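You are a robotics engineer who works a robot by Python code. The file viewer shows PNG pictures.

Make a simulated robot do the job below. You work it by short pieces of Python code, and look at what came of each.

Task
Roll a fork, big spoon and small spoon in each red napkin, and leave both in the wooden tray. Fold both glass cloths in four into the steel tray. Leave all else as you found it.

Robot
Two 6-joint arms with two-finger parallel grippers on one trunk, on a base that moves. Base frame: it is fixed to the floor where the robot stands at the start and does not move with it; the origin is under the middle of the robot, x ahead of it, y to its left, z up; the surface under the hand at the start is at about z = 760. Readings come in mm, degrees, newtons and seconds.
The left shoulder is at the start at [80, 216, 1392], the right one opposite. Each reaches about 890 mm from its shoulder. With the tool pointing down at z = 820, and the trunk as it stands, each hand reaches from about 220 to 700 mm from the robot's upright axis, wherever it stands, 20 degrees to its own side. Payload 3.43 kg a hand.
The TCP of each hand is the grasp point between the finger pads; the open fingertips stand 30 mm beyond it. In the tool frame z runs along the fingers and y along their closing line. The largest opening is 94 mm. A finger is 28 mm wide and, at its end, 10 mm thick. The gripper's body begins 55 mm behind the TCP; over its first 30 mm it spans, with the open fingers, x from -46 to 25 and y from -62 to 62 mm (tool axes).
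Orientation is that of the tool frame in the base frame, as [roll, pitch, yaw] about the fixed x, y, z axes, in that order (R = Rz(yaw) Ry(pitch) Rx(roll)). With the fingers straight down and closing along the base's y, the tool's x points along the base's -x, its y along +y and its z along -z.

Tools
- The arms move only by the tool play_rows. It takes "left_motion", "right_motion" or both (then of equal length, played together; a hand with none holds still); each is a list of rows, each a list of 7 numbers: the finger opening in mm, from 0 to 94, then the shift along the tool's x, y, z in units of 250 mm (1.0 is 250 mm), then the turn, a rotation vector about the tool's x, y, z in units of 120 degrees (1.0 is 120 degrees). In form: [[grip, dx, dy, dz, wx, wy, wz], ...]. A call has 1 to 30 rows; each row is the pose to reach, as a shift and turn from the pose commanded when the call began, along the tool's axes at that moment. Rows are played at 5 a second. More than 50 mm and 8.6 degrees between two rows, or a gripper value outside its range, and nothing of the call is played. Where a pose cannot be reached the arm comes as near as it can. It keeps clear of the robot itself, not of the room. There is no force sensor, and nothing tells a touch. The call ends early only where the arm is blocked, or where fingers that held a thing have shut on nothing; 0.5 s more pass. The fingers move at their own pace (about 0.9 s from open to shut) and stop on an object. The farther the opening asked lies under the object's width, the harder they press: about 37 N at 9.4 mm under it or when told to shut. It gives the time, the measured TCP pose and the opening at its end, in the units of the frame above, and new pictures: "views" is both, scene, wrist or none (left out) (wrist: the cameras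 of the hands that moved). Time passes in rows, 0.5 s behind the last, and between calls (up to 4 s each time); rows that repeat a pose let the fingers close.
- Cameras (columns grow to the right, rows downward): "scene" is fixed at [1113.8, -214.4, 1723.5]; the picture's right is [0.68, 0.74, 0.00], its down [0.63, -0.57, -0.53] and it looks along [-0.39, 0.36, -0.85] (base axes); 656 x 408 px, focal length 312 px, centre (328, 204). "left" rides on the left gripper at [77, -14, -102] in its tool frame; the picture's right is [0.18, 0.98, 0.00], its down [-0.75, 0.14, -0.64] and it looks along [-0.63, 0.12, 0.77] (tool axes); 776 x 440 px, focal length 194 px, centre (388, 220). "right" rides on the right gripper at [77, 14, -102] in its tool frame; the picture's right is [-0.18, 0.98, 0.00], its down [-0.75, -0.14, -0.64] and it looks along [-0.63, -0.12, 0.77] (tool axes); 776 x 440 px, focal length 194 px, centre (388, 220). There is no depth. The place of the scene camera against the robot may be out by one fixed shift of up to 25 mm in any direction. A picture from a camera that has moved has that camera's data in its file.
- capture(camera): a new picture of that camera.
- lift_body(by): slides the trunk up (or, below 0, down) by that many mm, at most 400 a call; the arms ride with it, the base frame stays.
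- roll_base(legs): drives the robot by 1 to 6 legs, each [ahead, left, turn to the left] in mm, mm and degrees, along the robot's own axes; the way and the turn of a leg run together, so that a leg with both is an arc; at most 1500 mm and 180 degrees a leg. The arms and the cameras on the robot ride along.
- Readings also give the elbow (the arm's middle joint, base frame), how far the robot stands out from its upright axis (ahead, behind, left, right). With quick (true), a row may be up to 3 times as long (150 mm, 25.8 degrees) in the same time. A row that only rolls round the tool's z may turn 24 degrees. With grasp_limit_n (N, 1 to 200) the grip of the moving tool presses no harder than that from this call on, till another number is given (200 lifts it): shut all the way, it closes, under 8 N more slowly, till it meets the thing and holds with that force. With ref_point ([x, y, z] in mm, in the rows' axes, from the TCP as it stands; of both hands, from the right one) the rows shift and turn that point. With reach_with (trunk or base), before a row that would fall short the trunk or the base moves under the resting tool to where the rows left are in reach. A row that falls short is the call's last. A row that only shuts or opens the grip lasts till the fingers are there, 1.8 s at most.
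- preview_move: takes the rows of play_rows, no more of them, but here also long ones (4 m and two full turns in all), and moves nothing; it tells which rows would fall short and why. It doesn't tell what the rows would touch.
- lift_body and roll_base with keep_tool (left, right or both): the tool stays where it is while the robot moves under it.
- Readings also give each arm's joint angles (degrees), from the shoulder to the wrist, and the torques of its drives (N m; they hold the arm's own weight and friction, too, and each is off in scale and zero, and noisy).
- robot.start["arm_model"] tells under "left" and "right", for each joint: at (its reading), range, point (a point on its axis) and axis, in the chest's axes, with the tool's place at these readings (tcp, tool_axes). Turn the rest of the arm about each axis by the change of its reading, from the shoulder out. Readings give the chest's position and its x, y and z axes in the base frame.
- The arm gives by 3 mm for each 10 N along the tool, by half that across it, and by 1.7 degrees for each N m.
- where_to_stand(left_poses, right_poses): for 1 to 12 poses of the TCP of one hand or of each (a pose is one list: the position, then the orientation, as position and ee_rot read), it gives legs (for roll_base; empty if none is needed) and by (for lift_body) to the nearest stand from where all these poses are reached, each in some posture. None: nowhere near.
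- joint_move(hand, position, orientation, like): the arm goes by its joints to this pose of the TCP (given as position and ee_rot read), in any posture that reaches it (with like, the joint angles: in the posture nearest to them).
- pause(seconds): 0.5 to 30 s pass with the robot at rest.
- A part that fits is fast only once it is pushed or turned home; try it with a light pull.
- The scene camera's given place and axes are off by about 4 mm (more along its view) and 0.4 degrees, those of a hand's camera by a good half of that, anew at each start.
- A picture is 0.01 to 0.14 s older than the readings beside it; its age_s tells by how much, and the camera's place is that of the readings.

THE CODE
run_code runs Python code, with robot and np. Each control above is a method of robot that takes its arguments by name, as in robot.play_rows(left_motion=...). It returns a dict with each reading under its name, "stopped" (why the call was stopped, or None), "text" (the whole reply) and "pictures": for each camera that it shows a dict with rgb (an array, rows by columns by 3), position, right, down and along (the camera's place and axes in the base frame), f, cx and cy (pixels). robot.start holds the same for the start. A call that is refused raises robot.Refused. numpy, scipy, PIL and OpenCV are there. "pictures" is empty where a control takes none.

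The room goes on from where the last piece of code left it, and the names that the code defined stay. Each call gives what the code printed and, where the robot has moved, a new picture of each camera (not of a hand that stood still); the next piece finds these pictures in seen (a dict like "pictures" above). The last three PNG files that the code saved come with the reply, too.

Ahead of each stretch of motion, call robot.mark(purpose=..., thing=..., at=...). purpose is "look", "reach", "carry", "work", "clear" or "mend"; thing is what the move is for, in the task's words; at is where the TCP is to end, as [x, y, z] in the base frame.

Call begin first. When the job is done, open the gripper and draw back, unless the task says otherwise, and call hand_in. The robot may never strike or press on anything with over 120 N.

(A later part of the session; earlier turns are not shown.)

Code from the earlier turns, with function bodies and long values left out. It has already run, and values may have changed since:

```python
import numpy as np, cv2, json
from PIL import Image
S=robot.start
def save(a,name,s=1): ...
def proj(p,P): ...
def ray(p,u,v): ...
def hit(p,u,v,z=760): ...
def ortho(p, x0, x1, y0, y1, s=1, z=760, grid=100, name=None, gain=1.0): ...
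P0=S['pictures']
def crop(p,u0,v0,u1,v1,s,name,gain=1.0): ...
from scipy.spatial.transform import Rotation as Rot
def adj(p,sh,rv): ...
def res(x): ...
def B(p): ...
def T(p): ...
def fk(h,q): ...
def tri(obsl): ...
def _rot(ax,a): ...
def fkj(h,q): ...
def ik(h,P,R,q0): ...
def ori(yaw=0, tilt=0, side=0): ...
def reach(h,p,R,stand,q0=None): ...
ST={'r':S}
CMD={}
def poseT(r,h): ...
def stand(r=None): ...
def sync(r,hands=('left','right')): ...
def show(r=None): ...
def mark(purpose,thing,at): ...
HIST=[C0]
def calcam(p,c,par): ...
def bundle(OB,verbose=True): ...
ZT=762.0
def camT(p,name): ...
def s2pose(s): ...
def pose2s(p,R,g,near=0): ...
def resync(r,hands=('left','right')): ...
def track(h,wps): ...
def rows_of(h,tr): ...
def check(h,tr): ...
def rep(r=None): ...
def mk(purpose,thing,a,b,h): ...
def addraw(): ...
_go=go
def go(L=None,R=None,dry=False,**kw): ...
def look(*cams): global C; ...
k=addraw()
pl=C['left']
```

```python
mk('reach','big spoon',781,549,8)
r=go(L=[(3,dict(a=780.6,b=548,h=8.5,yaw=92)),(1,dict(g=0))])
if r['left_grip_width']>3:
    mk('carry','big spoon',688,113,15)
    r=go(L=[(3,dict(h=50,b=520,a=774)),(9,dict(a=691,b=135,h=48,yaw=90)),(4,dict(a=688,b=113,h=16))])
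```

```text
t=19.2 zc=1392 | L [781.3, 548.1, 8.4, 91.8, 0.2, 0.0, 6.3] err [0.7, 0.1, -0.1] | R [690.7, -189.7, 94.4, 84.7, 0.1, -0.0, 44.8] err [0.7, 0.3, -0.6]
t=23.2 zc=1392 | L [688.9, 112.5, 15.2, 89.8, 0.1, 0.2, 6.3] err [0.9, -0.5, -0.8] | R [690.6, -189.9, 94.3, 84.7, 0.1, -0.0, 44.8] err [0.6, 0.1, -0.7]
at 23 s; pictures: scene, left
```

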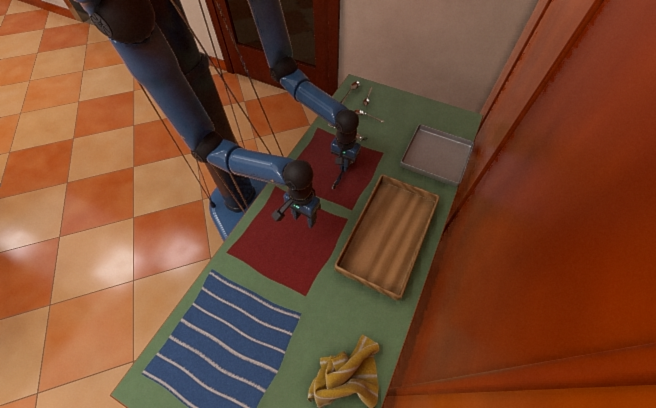

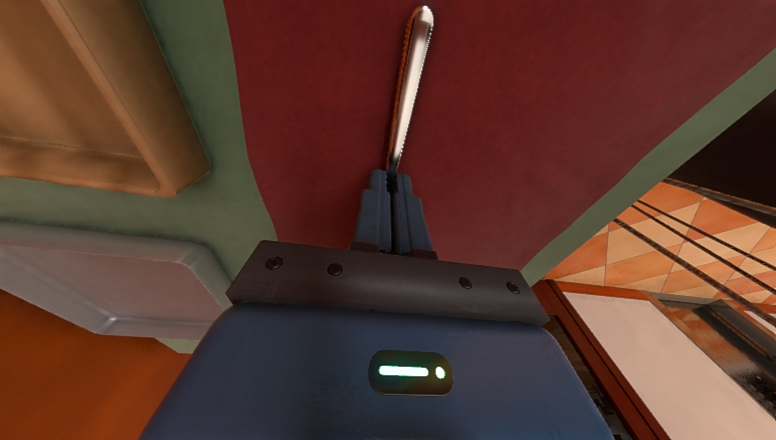

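```python
mk('clear','big spoon',688,113,50)
r=go(L=[(1,dict(g=30))])
mk('reach','small spoon',657,428,6)
r=go(L=[(3,dict(h=55,b=135,a=686,yaw=80)),(9,dict(a=659,b=415,h=52,yaw=8)),(2,dict(a=656,b=428,h=32,yaw=2.5))])
look('left','scene'); pl=C['left']
a=ortho(C['left'],560,760,370,490,4,z=ZT+11,grid=20,gain=1.2); b=ortho(C['scene'],590,790,-10,240,4,z=ZT+14,grid=50,gain=1.4)
save(np.hstack([a,b]),'o1.png')
```

```text
t=23.9 zc=1392 | L [688.7, 113.2, 15.6, 89.8, 0.1, 0.2, 30.3] err [0.7, 0.2, -0.4] | R [690.5, -189.8, 94.4, 84.7, 0.1, -0.0, 44.8] err [0.5, 0.2, -0.6]
t=27.5 zc=1392 | L [656.4, 428.0, 31.2, 2.6, -0.1, -0.1, 30.3] err [0.4, -0.0, -0.8] | R [690.6, -189.7, 94.4, 84.7, 0.1, -0.0, 44.8] err [0.6, 0.3, -0.6]
at 28 s; pictures: scene, left, o1.png
```

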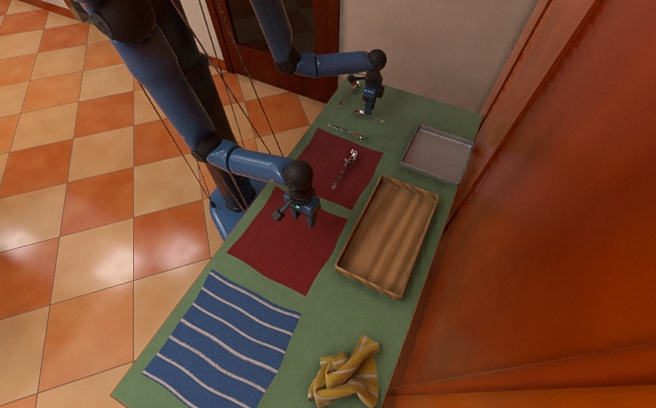

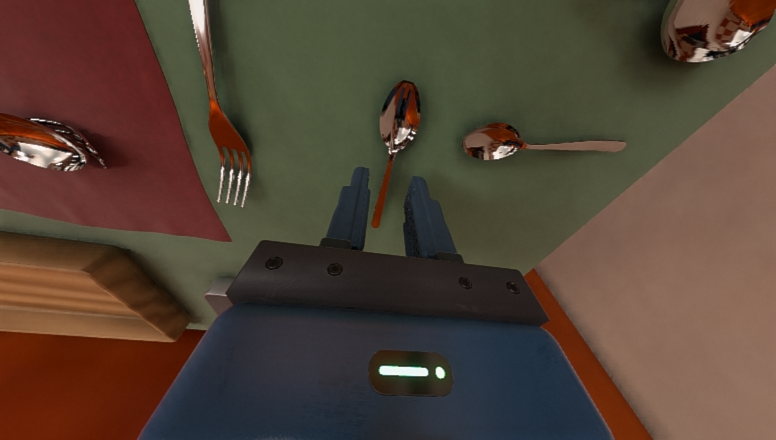

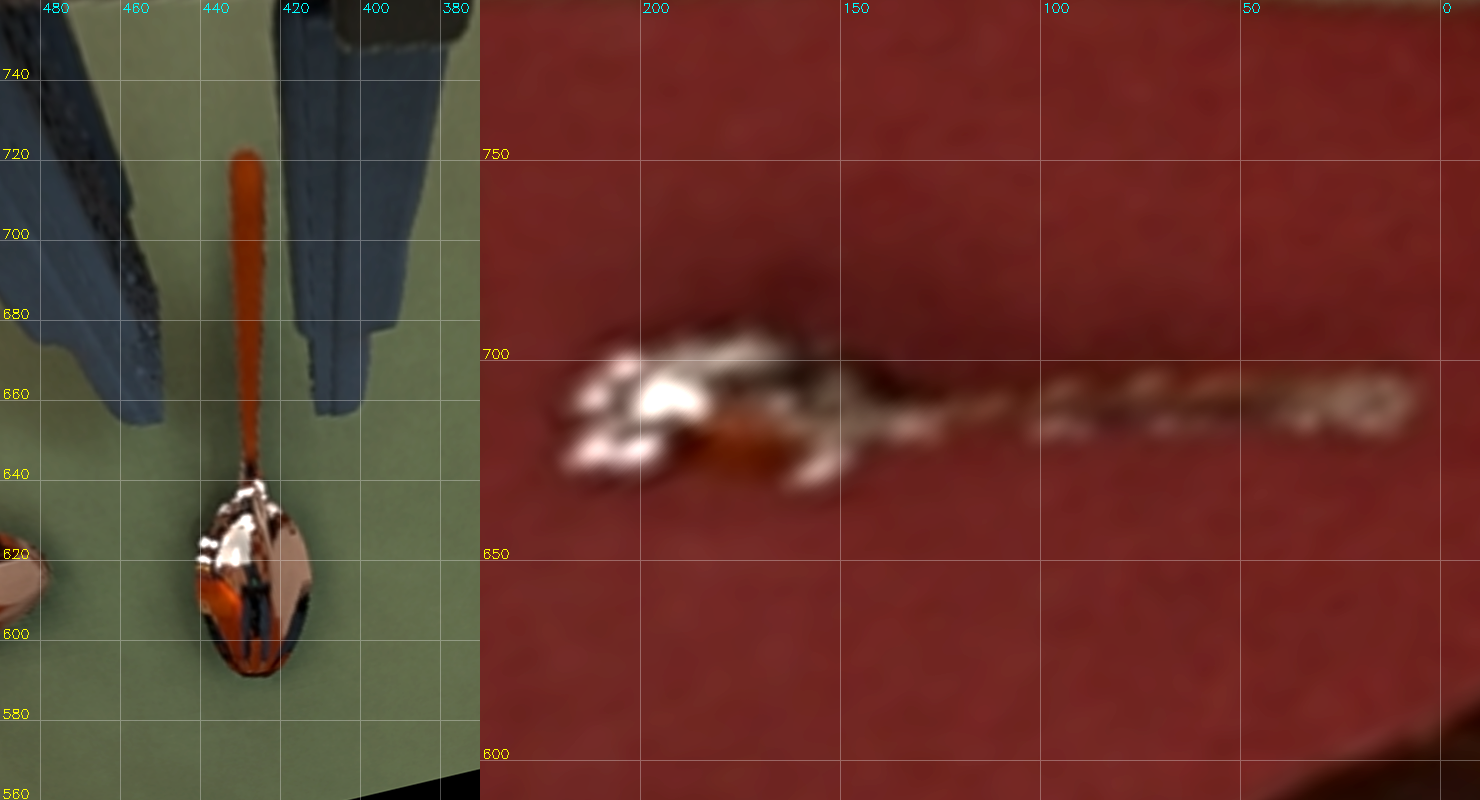

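```python
mk('reach','small spoon',659,428,6)
r=go(L=[(3,dict(a=658.5,b=427.8,h=7,yaw=1.3)),(1,dict(g=0))])
if r['left_grip_width']>2:
    mk('carry','small spoon',687,125,24)
    r=go(L=[(3,dict(h=50,b=405,a=660,yaw=-10)),(10,dict(a=685,b=138,h=50,yaw=-86)),(3,dict(a=687,b=125,h=24.5,yaw=-90))])
look('left'); crop(C['left'],290,20,490,260,3,'c1.png',1.3)
```

```text
t=30.0 zc=1392 | L [659.3, 427.6, 6.7, 1.2, 0.1, 0.1, 5.2] err [0.8, -0.2, -0.3] | R [690.5, -189.7, 94.4, 84.7, 0.1, -0.0, 44.8] err [0.5, 0.3, -0.6]
t=34.1 zc=1392 | L [687.9, 125.3, 24.1, -90.1, -0.1, -0.1, 5.2] err [0.9, 0.3, -0.4] | R [690.6, -189.9, 94.4, 84.7, 0.1, -0.0, 44.8] err [0.6, 0.1, -0.6]
at 34 s; pictures: scene, left, c1.png
```

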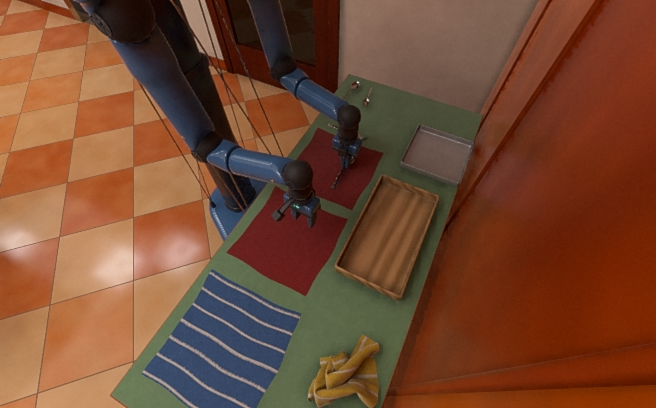

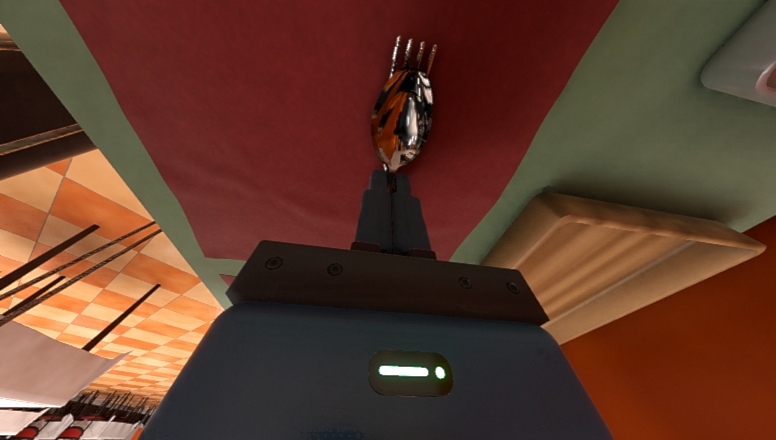

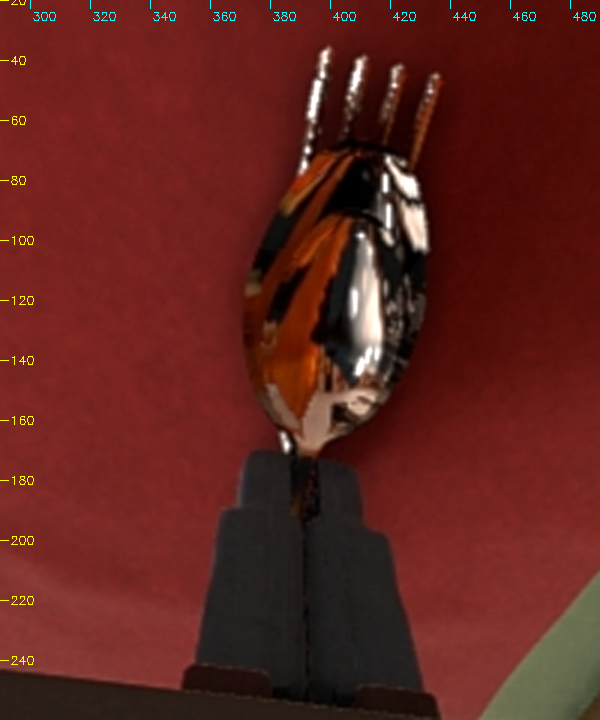

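```python
mk('clear','small spoon',687,125,55)
r=go(L=[(1,dict(g=34))])
mk('reach','red napkin',768,233,3)
r=go(L=[(2,dict(h=55,a=694,b=133)),(5,dict(a=764,b=228,h=40)),(2,dict(a=768,b=233,h=14))],
     R=[(7,dict(a=761,b=-18,h=42,yaw=90,g=34)),(2,dict(a=765,b=-7,h=14))])
look('left','right')
a=ortho(C['left'],660,840,120,300,3.5,z=ZT+2,grid=20,gain=1.3); b=ortho(C['right'],660,840,-80,100,3.5,z=ZT+2,grid=20,gain=1.3)
save(np.hstack([a,b]),'o1.png')
```

```text
t=34.8 zc=1392 | L [687.1, 124.9, 23.9, -90.1, -0.1, -0.1, 34.4] err [0.1, -0.1, -0.6] | R [690.5, -189.8, 94.4, 84.7, 0.1, -0.0, 44.8] err [0.5, 0.2, -0.6]
t=37.2 zc=1392 | L [768.4, 233.1, 13.9, -90.1, -0.1, -0.1, 34.4] err [0.4, 0.1, -0.1] | R [765.2, -7.1, 13.6, 89.7, -0.1, -0.2, 34.0] err [0.2, -0.1, -0.4]
at 37 s; pictures: scene, right, left, o1.png
```

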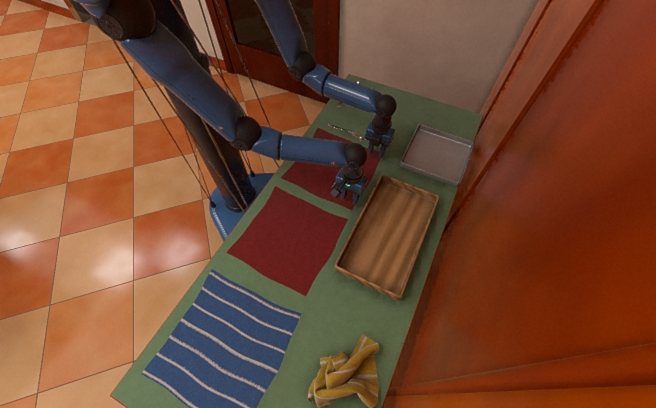

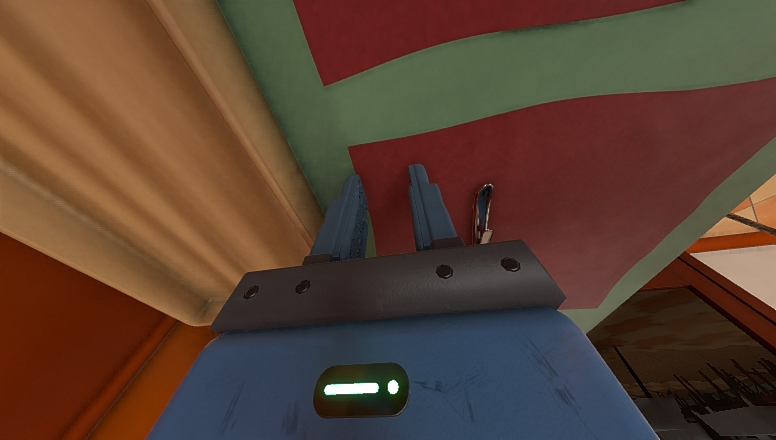

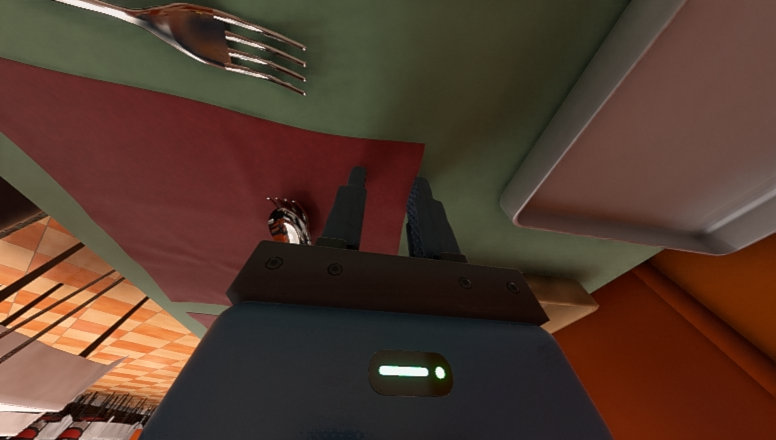

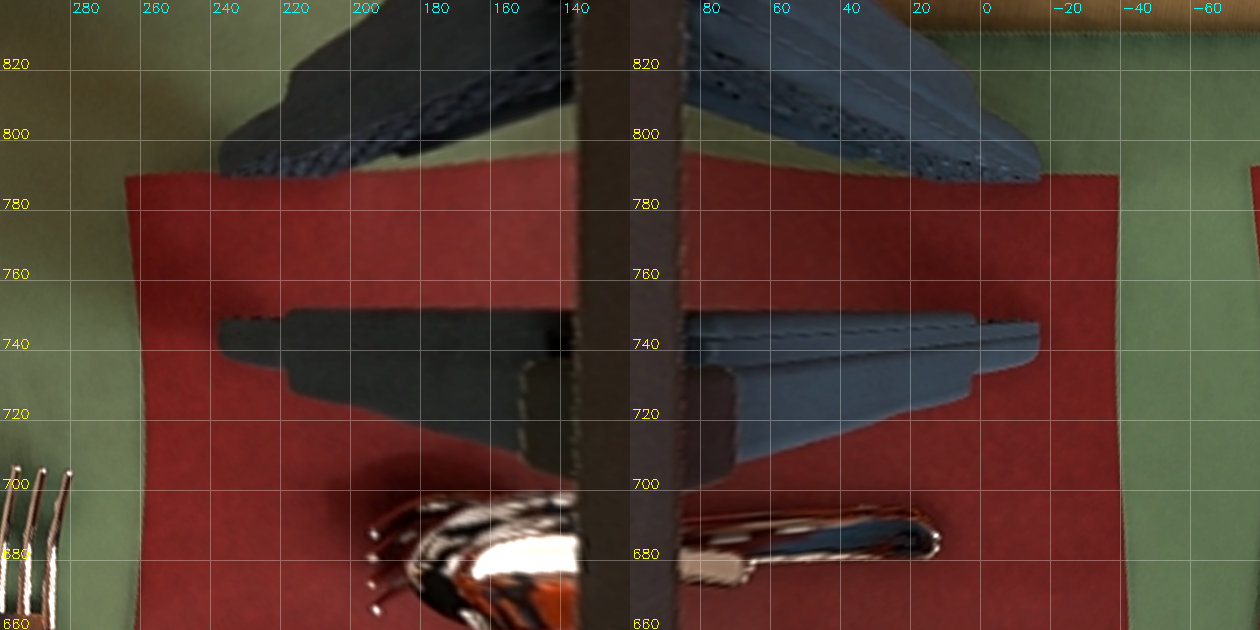

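```python
r=go(L=[(3,dict(a=766,h=0))],R=[(3,dict(a=766,h=0))])
print(r['left_joint torques'],r['right_joint torques'])
```

```text
t=38.3 zc=1392 | L [766.7, 232.8, -0.4, -90.1, -0.1, -0.1, 34.4] err [0.7, -0.2, -0.4] | R [767.2, -6.4, -0.4, 89.7, -0.1, -0.2, 34.0] err [1.2, 0.6, -0.4]
[1.89, 15.28, 0.64, 8.63, -0.02, 0.13, 0.23] [-0.05, 16.21, -1.25, 6.46, 0.06, -0.11, -0.08]
at 38 s; pictures: scene, right, left
```

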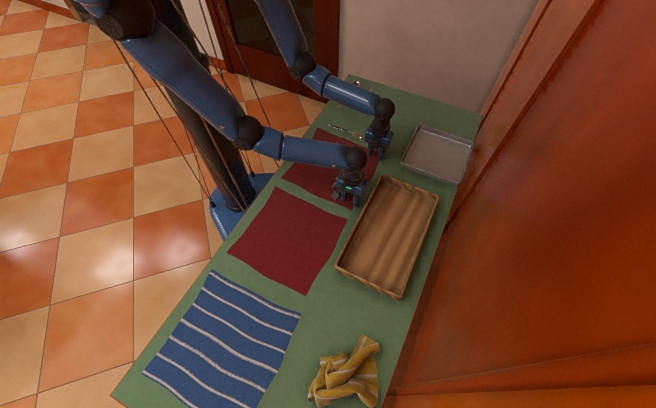

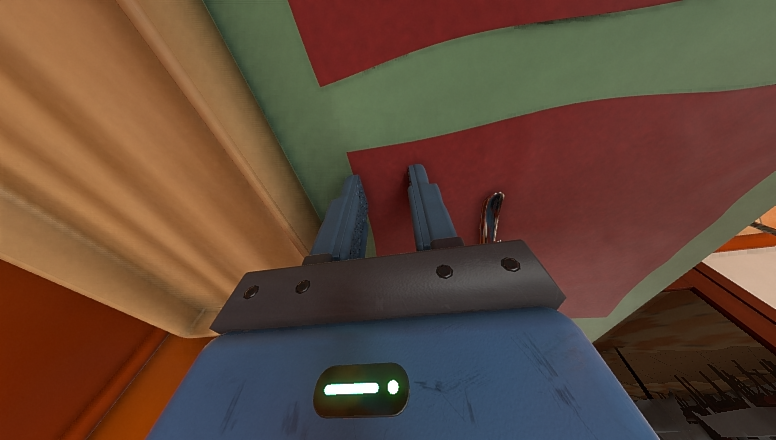

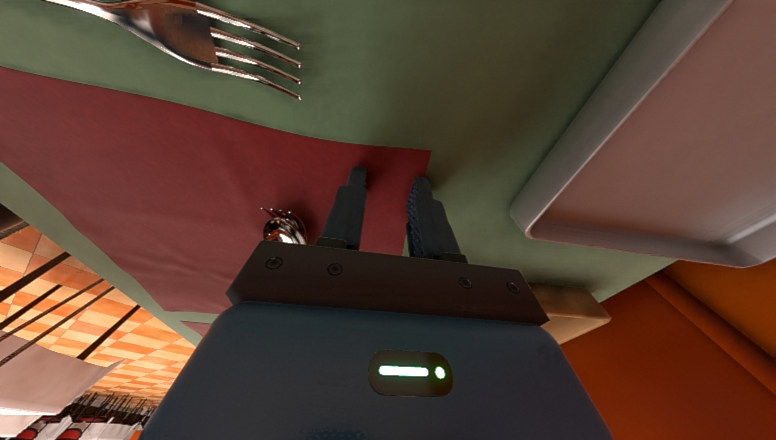

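```python
look()
def intool(r,h,p,u,v,y):
    P,R=poseT(r,h); o=R.T@(p['position']-P); d=R.T@ray(p,u,v); return o+d*(y-o[1])/d[1]
pl0=camT(P0['left'],'left'); pr0=camT(P0['right'],'right')
print(intool(S,'left',pl0,323.4,160.6,-47),intool(S,'left',pl0,453.2,183,47),intool(S,'left',pl0,440.6,210.5,47))
print(intool(S,'right',pr0,318.4,181.6,-47),intool(S,'right',pr0,332.2,209.6,-47),intool(S,'right',pr0,453,158.5,47))
crop(C['left'],330,140,460,240,6,'c1.png',1.8)
```

```text
[ 15.36 -47.    20.27] [12.77 47.   25.38] [-13.73  47.    25.43]
[ 15.99 -47.    22.01] [-10.16 -47.    23.17] [14.56 47.   24.88]
at 38 s; pictures: c1.png
```

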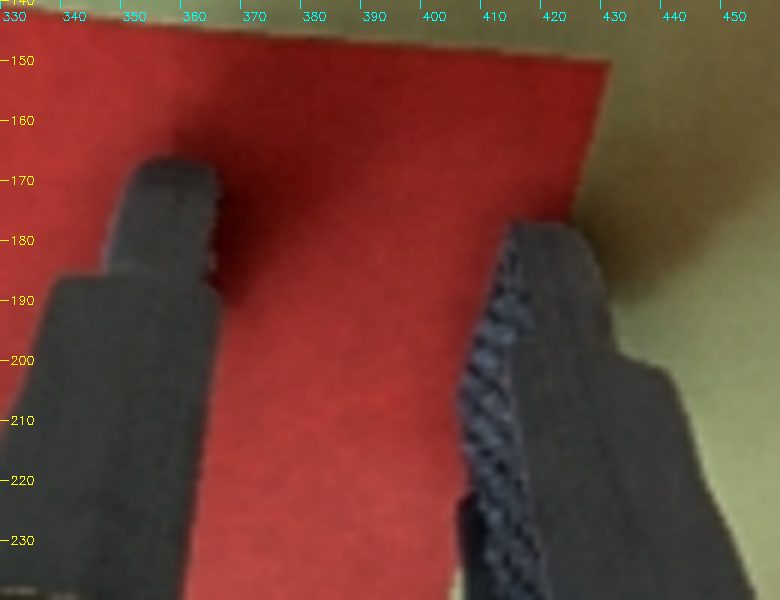

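```python
r=go(L=[(1,dict(h=-3.5))],R=[(1,dict(h=-3.5))])
print(r['left_joint torques'],r['right_joint torques'])
```

```text
t=38.8 zc=1392 | L [766.8, 232.9, -0.9, -90.1, 0.1, -0.1, 34.4] err [0.8, -0.1, 2.6] | R [767.1, -6.5, -1.1, 89.7, 0.2, -0.1, 33.7] err [1.1, 0.5, 2.4]
[1.31, 13.07, 0.54, 7.62, 0.01, -0.04, 0.25] [0.24, 12.96, -1.59, 4.88, 0.14, -0.08, -0.12]
at 39 s; pictures: scene
```

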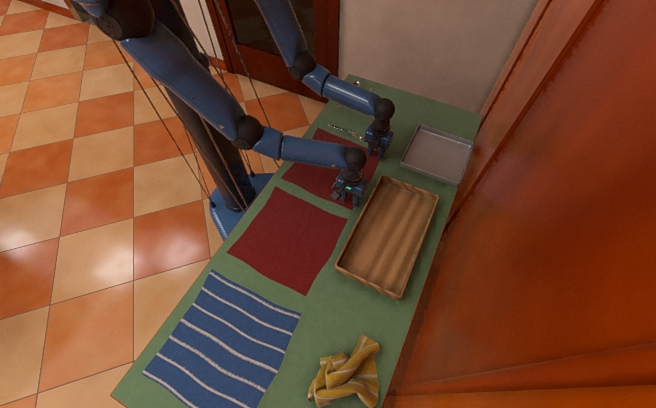

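```python
r=go(L=[(6,dict(a=755,h=-2.6,g=0)),(1,{})],R=[(6,dict(a=755,h=-2.6,g=0)),(1,{})])
if min(r['left_grip_width'],r['right_grip_width'])>0.8:
    mk('work','red napkin',660,233,30)
    r=go(L=[(4,dict(a=735,h=45,tilt=8))],R=[(4,dict(a=735,h=45,tilt=8))])
```

```text
t=45.5 zc=1392 | L [756.2, 232.8, -0.2, -90.1, 0.1, -0.2, 1.9] err [1.2, -0.2, 2.4] | R [757.0, -6.3, -1.0, 90.1, 0.5, 0.0, 7.8] err [2.0, 0.7, 1.6]
t=46.8 zc=1392 | L [734.7, 232.6, 44.7, -90.2, 8.0, 0.1, 1.9] err [-0.3, -0.4, -0.3] | R [735.0, -7.3, 44.4, 90.2, 7.9, 0.3, 7.8] err [0.0, -0.3, -0.6]
at 47 s; pictures: scene, right, left
```

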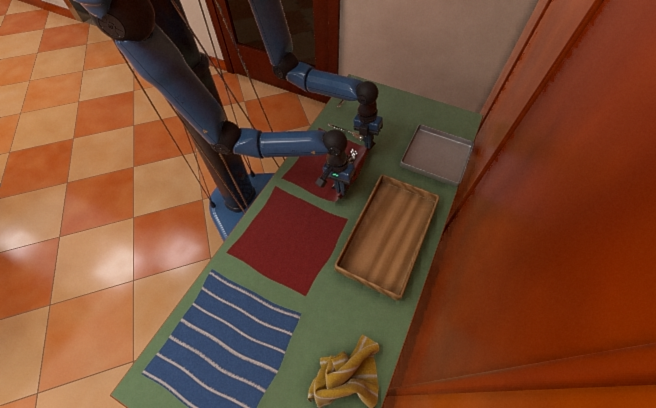

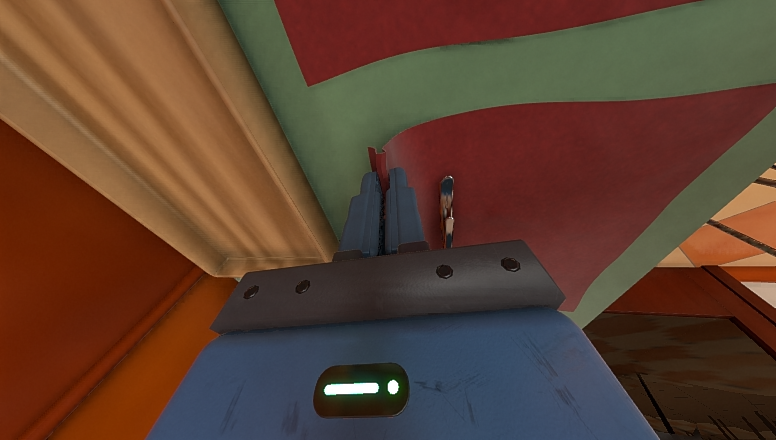

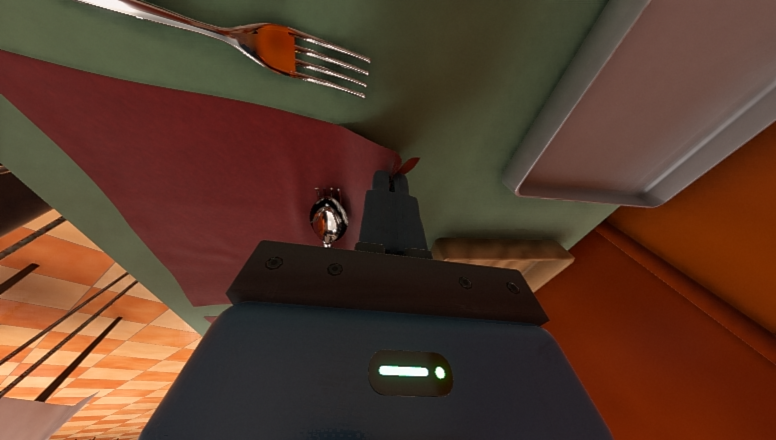

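```python
ZC=ZT-1
look()
def crops(items,name='c1.png',gain=1.5):
    ims=[]
    for p,u0,v0,u1,v1,s in items:
        crop(p,u0,v0,u1,v1,s,'_t.bmp',gain); ims.append(np.array(Image.open('_t.bmp')))
    H=max(i.shape[0] for i in ims); save(np.hstack([np.pad(i,((0,H-i.shape[0]),(0,4),(0,0))) for i in ims]),name)
crops([(C['left'],280,105,440,255,4),(C['right'],340,105,500,255,4)],gain=1.7)
print(hit(C['right'],447,177,ZC+6),hit(C['left'],328,189,ZC+21),hit(C['left'],192,305,ZC),hit(C['right'],575,310,ZC),hit(C['right'],775,84,ZC))
```

```text
[688.46  10.12 767.  ] [686.65 207.87 782.  ] [483.02 -31.62 761.  ] [489.63 271.33 761.  ] [497.74 -29.19 761.  ]
at 47 s; pictures: c1.png
```

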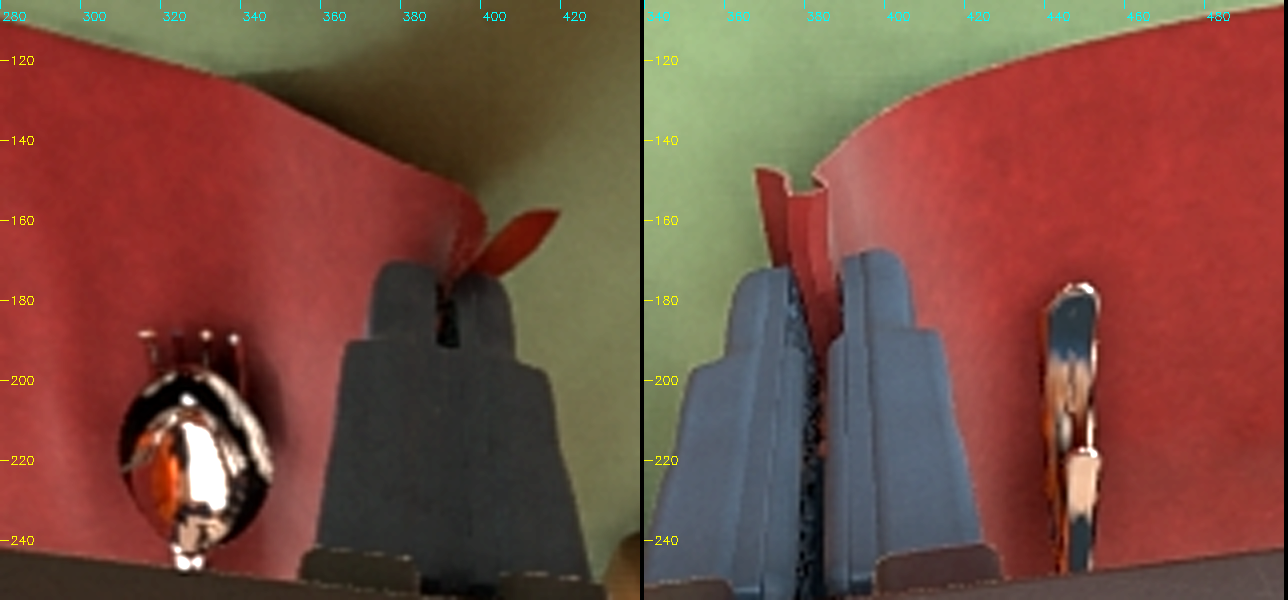

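```python
r=go(L=[(3,dict(a=700,h=56,tilt=20)),(4,dict(a=664,h=24,tilt=36))],R=[(3,dict(a=698,h=56,tilt=20)),(4,dict(a=654,h=19,tilt=36))])
```

```text
t=48.6 zc=1392 | L [664.2, 233.2, 23.3, -90.3, 36.1, -0.3, 1.9] err [0.2, 0.2, -0.7] | R [655.0, -6.0, 18.6, 90.0, 35.8, -0.1, 7.4] err [1.0, 1.0, -0.4]
at 49 s; pictures: scene, right, left
```

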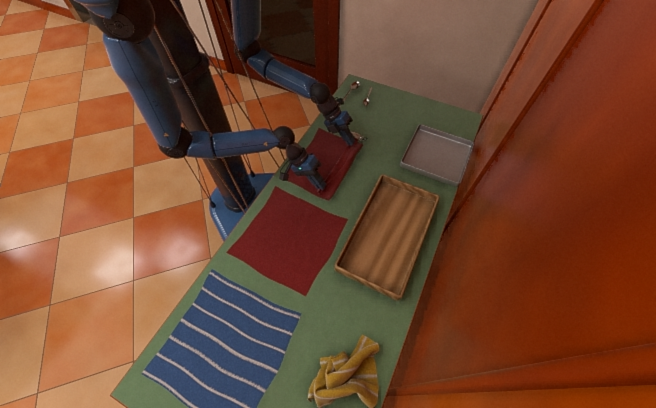

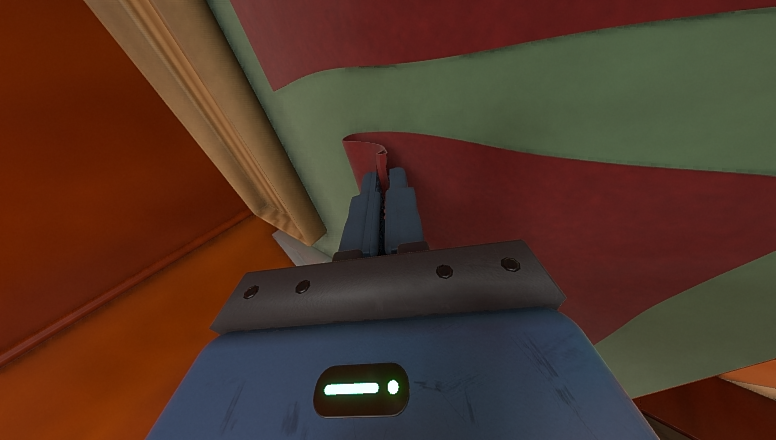

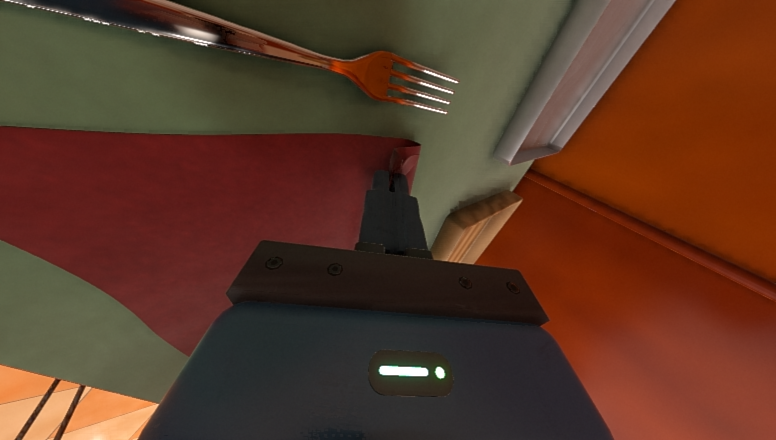

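```python
mk('clear','red napkin',620,236,30)
r=go(L=[(2,dict(g=34)),(1,{}),(3,dict(a=620,h=32,tilt=33))],R=[(2,dict(g=34)),(1,{}),(3,dict(a=610,h=28,tilt=33))])
mk('reach','red napkin',510,243,0)
r=go(L=[(4,dict(a=525,b=241,h=32,tilt=6)),(2,dict(a=510,b=243,h=14,tilt=0))],R=[(4,dict(a=523,b=-2,h=32,tilt=6)),(2,dict(a=509,b=-1,h=14,tilt=0))])
look('left','right','scene')
a=ortho(C['left'],460,740,140,300,2.5,z=ZC,grid=20,gain=1.5); b=ortho(C['right'],460,740,-80,80,2.5,z=ZC,grid=20,gain=1.5); c=ortho(C['scene'],460,740,-60,290,2.5,z=ZC+10,grid=50,gain=1.7)
save(np.hstack([a,b,c]),'o1.png')
```

```text
t=51.0 zc=1392 | L [620.5, 233.0, 31.1, -90.2, 32.8, -0.2, 34.0] err [0.5, 0.0, -0.9] | R [610.6, -6.4, 27.6, 90.0, 32.8, 0.0, 34.4] err [0.6, 0.6, -0.4]
t=52.7 zc=1392 | L [511.0, 243.0, 13.9, -90.2, -0.0, -0.2, 34.0] err [1.0, -0.0, -0.1] | R [509.8, -0.3, 13.8, 90.0, 0.1, 0.1, 34.4] err [0.8, 0.7, -0.2]
at 53 s; pictures: scene, right, left, o1.png
```

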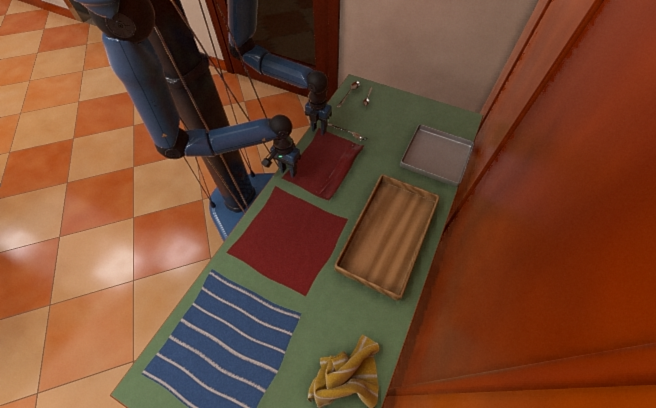

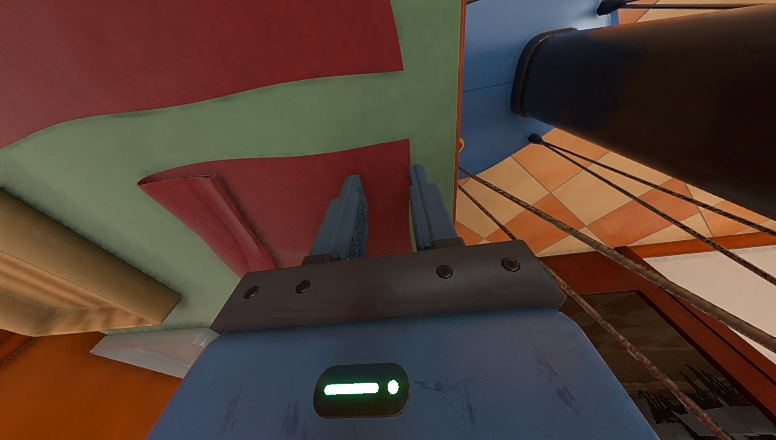

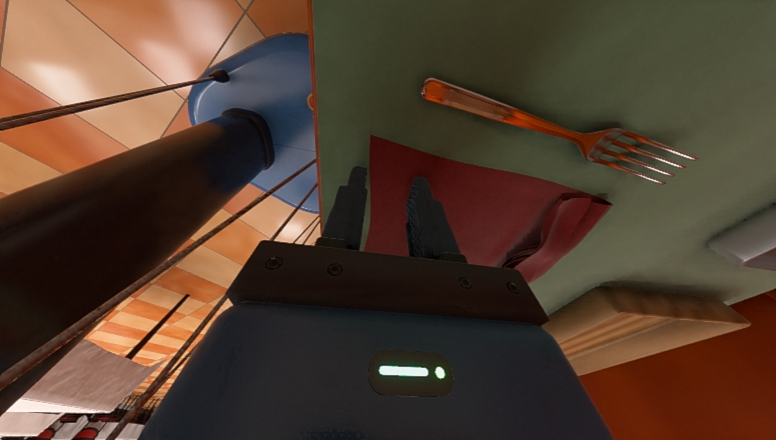

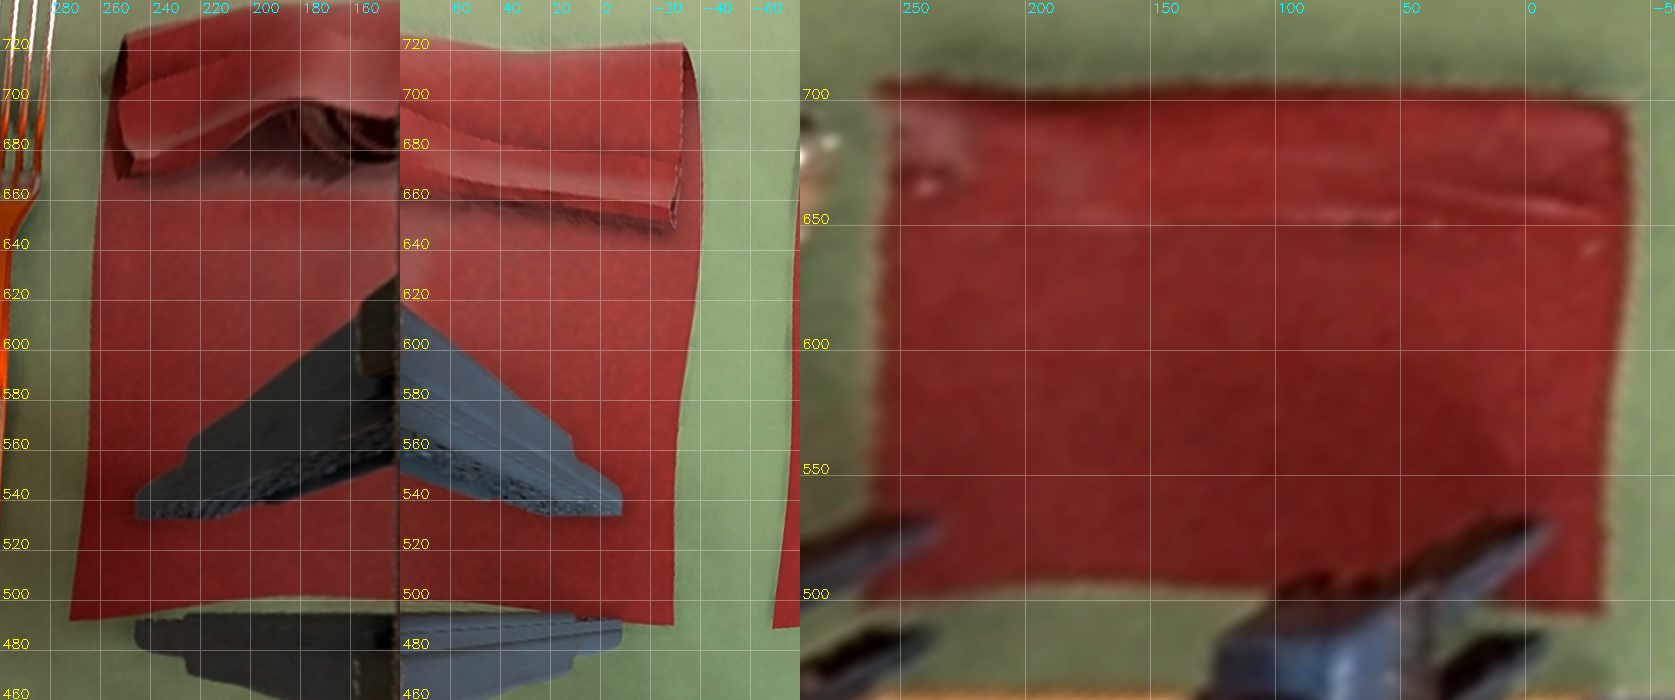

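```python
r=go(L=[(3,dict(a=513.5,h=-2.6,g=28)),(1,{}),(5,dict(a=521,g=0)),(1,{})],R=[(3,dict(a=510.5,h=-2.6,g=28)),(1,{}),(5,dict(a=518,g=0)),(1,{})])
if min(r['left_grip_width'],r['right_grip_width'])>0.8:
    mk('work','red napkin',783,236,28)
    r=go(L=[(3,dict(a=555,h=62,b=241)),(4,dict(a=660,h=108,b=238))],R=[(3,dict(a=553,h=62,b=-3)),(4,dict(a=662,h=108,b=-6))])
```

```text
t=60.2 zc=1392 | L [521.7, 241.3, 0.7, -89.9, 0.3, -0.1, 1.9] err [0.7, -1.7, 3.3] | R [518.0, -0.4, -0.8, 90.1, -0.2, 0.2, 7.8] err [-0.0, 0.6, 1.8]
t=62.2 zc=1392 | L [660.4, 237.8, 107.8, -89.8, 0.2, 0.1, 1.9] err [0.4, -0.2, -0.2] | R [662.7, -6.4, 107.7, 90.1, -0.1, 0.1, 7.4] err [0.7, -0.4, -0.3]
at 62 s; pictures: scene, right, left
```

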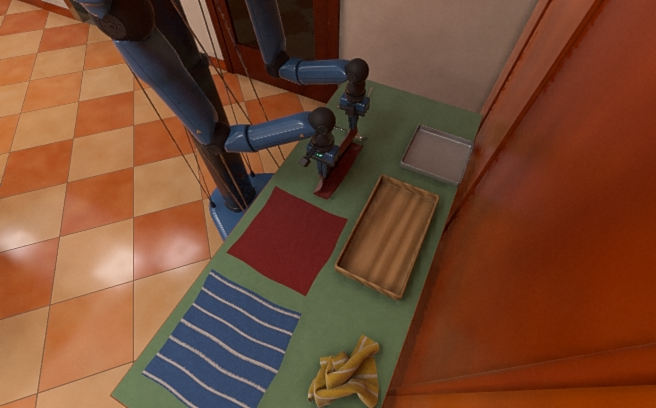

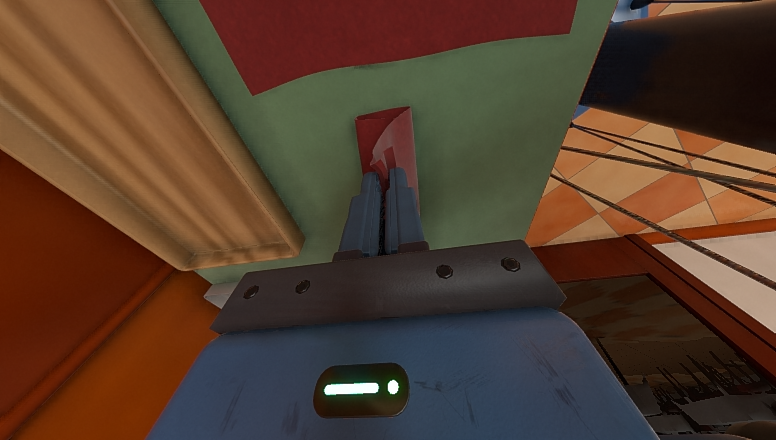

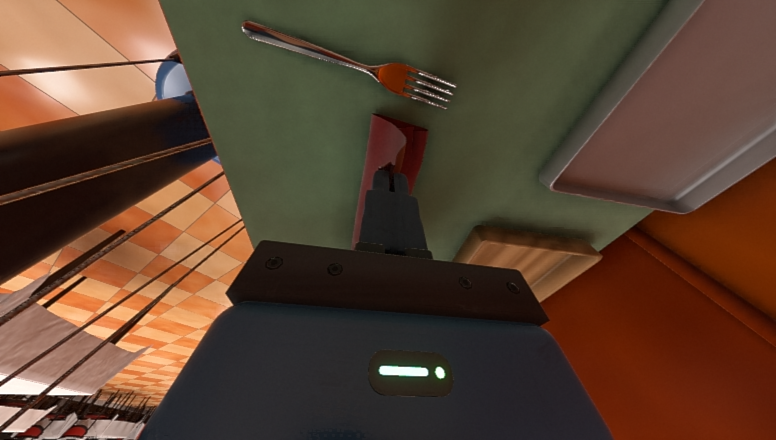

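```python
r=go(L=[(3,dict(a=745,h=76,b=237)),(4,dict(a=782,h=28))],R=[(3,dict(a=750,h=78,b=-7)),(4,dict(a=790,h=30))])
look('left','right','scene')
a=ortho(C['left'],620,820,150,290,3,z=ZC+4,grid=20,gain=1.6); b=ortho(C['right'],620,820,-70,70,3,z=ZC+4,grid=20,gain=1.6)
save(np.hstack([a,b]),'o1.png')
```

```text
t=64.2 zc=1392 | L [782.4, 237.0, 27.1, -89.8, 0.2, 0.1, 1.9] err [0.4, -0.0, -0.9] | R [790.4, -6.7, 29.7, 90.1, -0.2, 0.1, 7.4] err [0.4, 0.3, -0.3]
at 64 s; pictures: scene, right, left, o1.png
```

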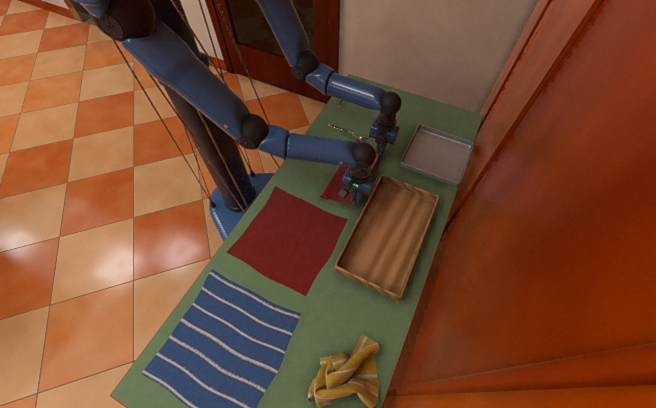

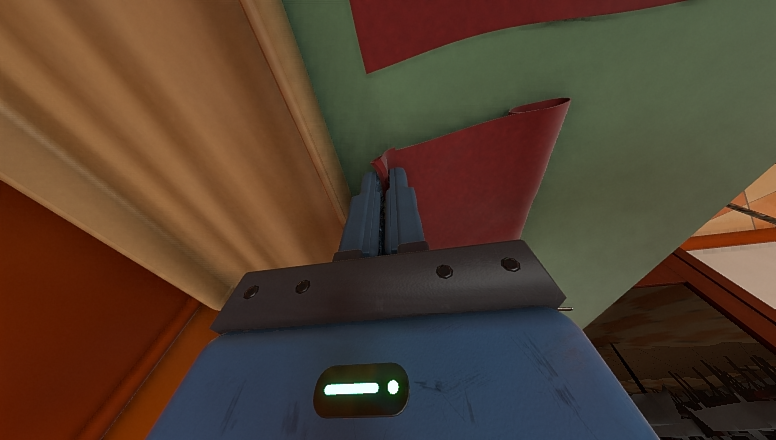

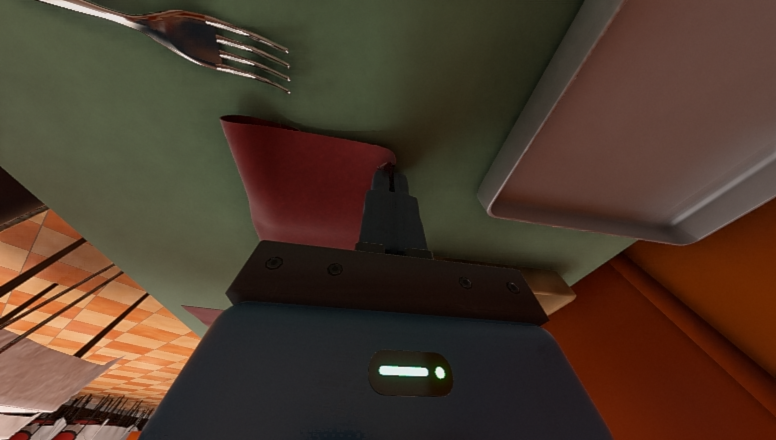

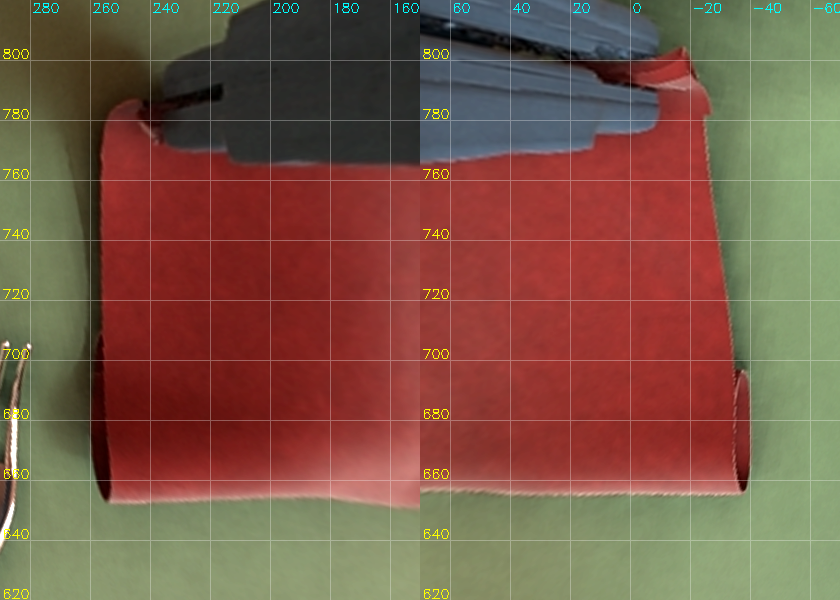

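```python
r=go(L=[(2,dict(a=790,h=20)),(2,dict(g=28)),(1,{})],R=[(2,dict(a=792,h=26)),(2,dict(a=787,g=26)),(1,{})])
mk('reach','red napkin with cutlery',688,172,2)
r=go(L=[(2,dict(a=782,h=56,b=232,g=45)),(5,dict(a=688,b=174,h=50,g=76))],R=[(2,dict(a=778,h=58,b=-2,g=40)),(5,dict(a=688,b=54,h=50,g=76))],grasp_limit_n=20)
look('left','right','scene')
a=ortho(C['left'],620,830,90,290,3,z=ZC+4,grid=20,gain=1.6); b=ortho(C['right'],620,830,-70,130,3,z=ZC+4,grid=20,gain=1.6)
save(np.hstack([a,b]),'o1.png')
```

```text
t=65.4 zc=1392 | L [790.8, 237.2, 19.7, -89.8, -0.0, 0.1, 27.8] err [0.8, 0.2, -0.3] | R [787.6, -7.1, 25.3, 90.1, -0.2, 0.1, 26.6] err [0.6, -0.1, -0.7]
t=67.3 zc=1392 | L [688.5, 173.8, 49.5, -90.2, 0.2, 0.2, 75.8] err [0.5, -0.2, -0.5] | R [688.7, 53.8, 49.9, 90.1, 0.2, 0.0, 76.2] err [0.7, -0.2, -0.1]
at 67 s; pictures: scene, right, left, o1.png
```

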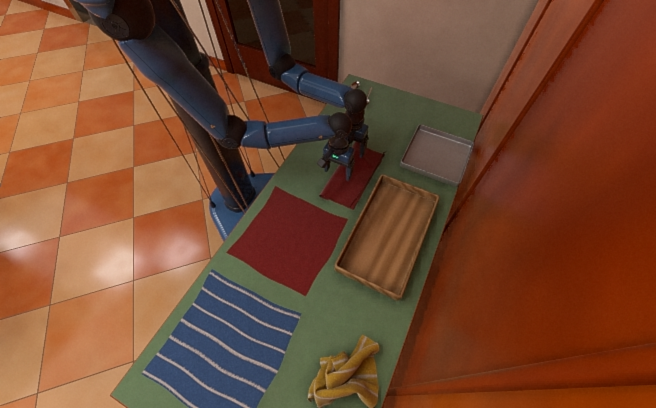

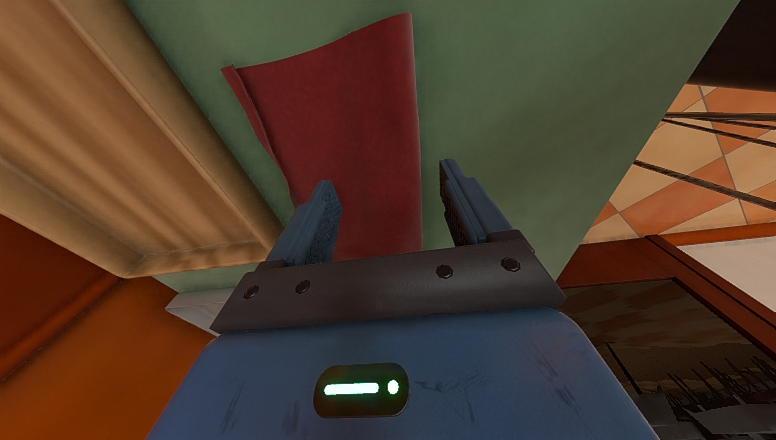

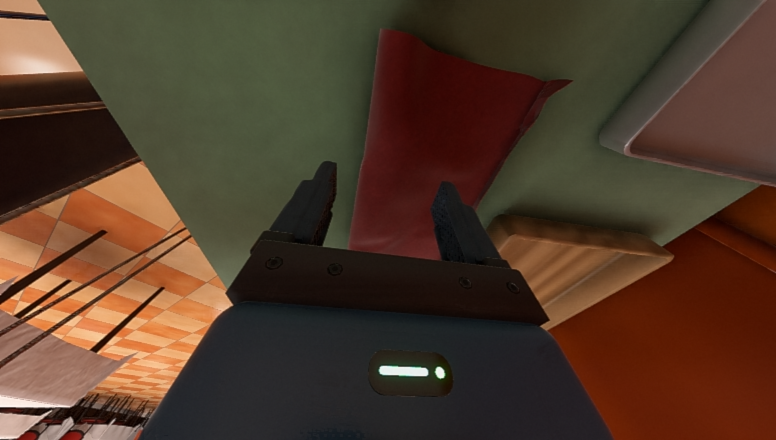

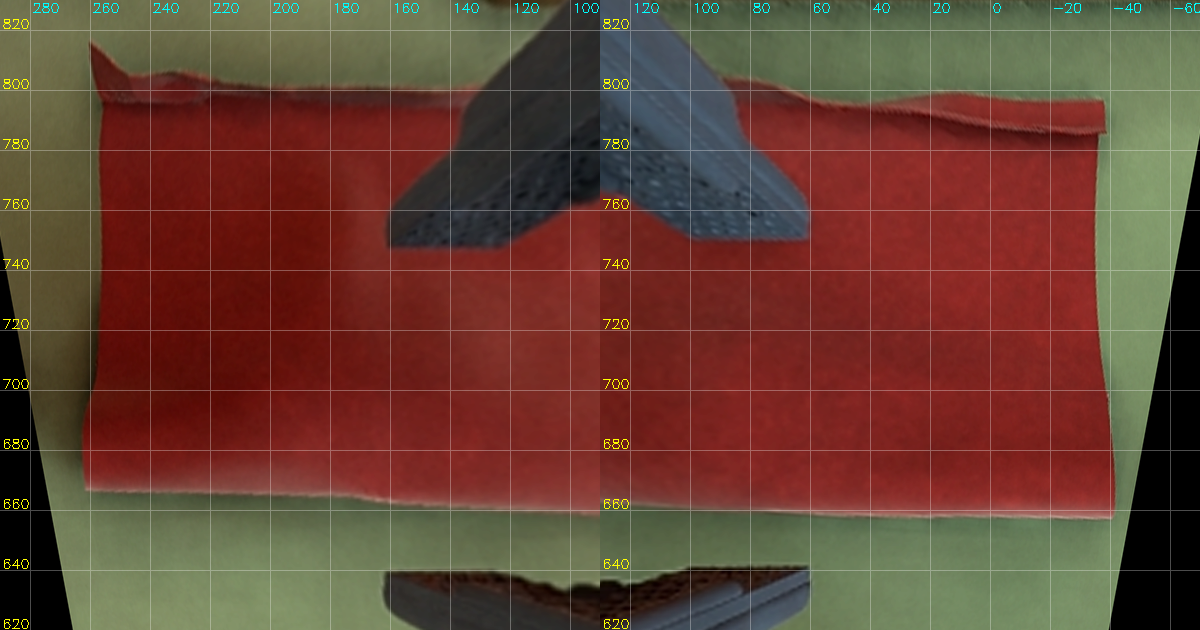

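```python
for h,b,yaw in(('left',174,-90),('right',54,90)):
    q=np.array(ST['r'][h+'_joint angles'])
    for a,hh,t in[(688,2,0),(695,35,20),(705,55,40),(715,65,55),(725,70,70),(730,70,80),(735,70,90)]:
        q,e,m,ps=reach(h,*s2pose([a,b,hh,yaw,t,0,0]),stand(),q); print(h,t,q.round(0),round(e),round(m),'elbow',ps[2].round(0),'wrist',ps[4].round(0))
```

```text
left 0 [-11.   4.   0.  86.   0. -91. -78.] 0 24 elbow [ 377.  239. 1033.] wrist [688. 174. 999.]
left 20 [-14.  -8.   0. 102.  -5. -75. -75.] 0 40 elbow [ 305.  255. 1028.] wrist [ 615.  174. 1018.]
left 40 [-17. -16.   0. 106. -15. -52. -67.] 0 41 elbow [ 252.  273. 1034.] wrist [554. 174. 997.]
left 55 [-20. -20.   0. 103. -31. -34. -51.] 0 44 elbow [ 232.  284. 1039.] wrist [522. 174. 962.]
left 70 [-22. -20.   0.  93. -78. -22.  -5.] 0 46 elbow [ 233.  286. 1039.] wrist [504. 174. 912.]
left 80 [ -22.  -18.    0.   84. -119.  -26.   35.] 0 45 elbow [ 246.  282. 1036.] wrist [499. 174. 873.]
left 90 [ -22.  -14.    0.   72. -141.  -39.   58.] 0 23 elbow [ 270.  272. 1031.] wrist [500. 174. 832.]
right 0 [-32.  15.   0.  73.  -0. -87. -58.] 0 28 elbow [ 420. -112. 1051.] wrist [688.  54. 999.]
right 20 [-38.   4.   0.  90. -12. -78. -52.] 0 37 elbow [ 361. -141. 1033.] wrist [ 615.   54. 1018.]
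right 40 [-44.  -3.   0.  94. -30. -63. -39.] 0 52 elbow [ 324. -166. 1028.] wrist [554.  54. 997.]
right 55 [-48.  -6.   0.  90. -49. -53. -23.] 0 57 elbow [ 312. -178. 1028.] wrist [522.  54. 962.]
right 70 [-51.  -5.   0.  81. -76. -48.   2.] 0 56 elbow [ 314. -176. 1028.] wrist [504.  54. 912.]
right 80 [-52.  -3.   0.  70. -96. -50.  21.] 0 55 elbow [ 324. -164. 1028.] wrist [499.  54. 873.]
right 90 [ -52.    2.    0.   56. -113.  -58.   39.] 0 51 elbow [ 343. -140. 1031.] wrist [500.  54. 832.]
at 67 s; pictures: none, as the robot has not moved
```

```python
r=go(L=[(4,dict(a=688,b=173,h=2.2,g=68)),(5,dict(g=10)),(1,dict(g=0))],R=[(4,dict(a=686,b=54,h=1.2,g=70)),(5,dict(g=10)),(1,dict(g=0))],grasp_limit_n=20)
```

```text
t=77.0 zc=1392 | L [688.7, 173.1, 4.4, -90.1, 0.3, -0.1, 28.5] err [0.7, 0.1, 2.2] | R [687.3, 54.7, 4.0, 89.9, 0.3, 0.5, 12.2] err [1.3, 0.7, 2.8]
at 77 s; pictures: scene, right, left
```

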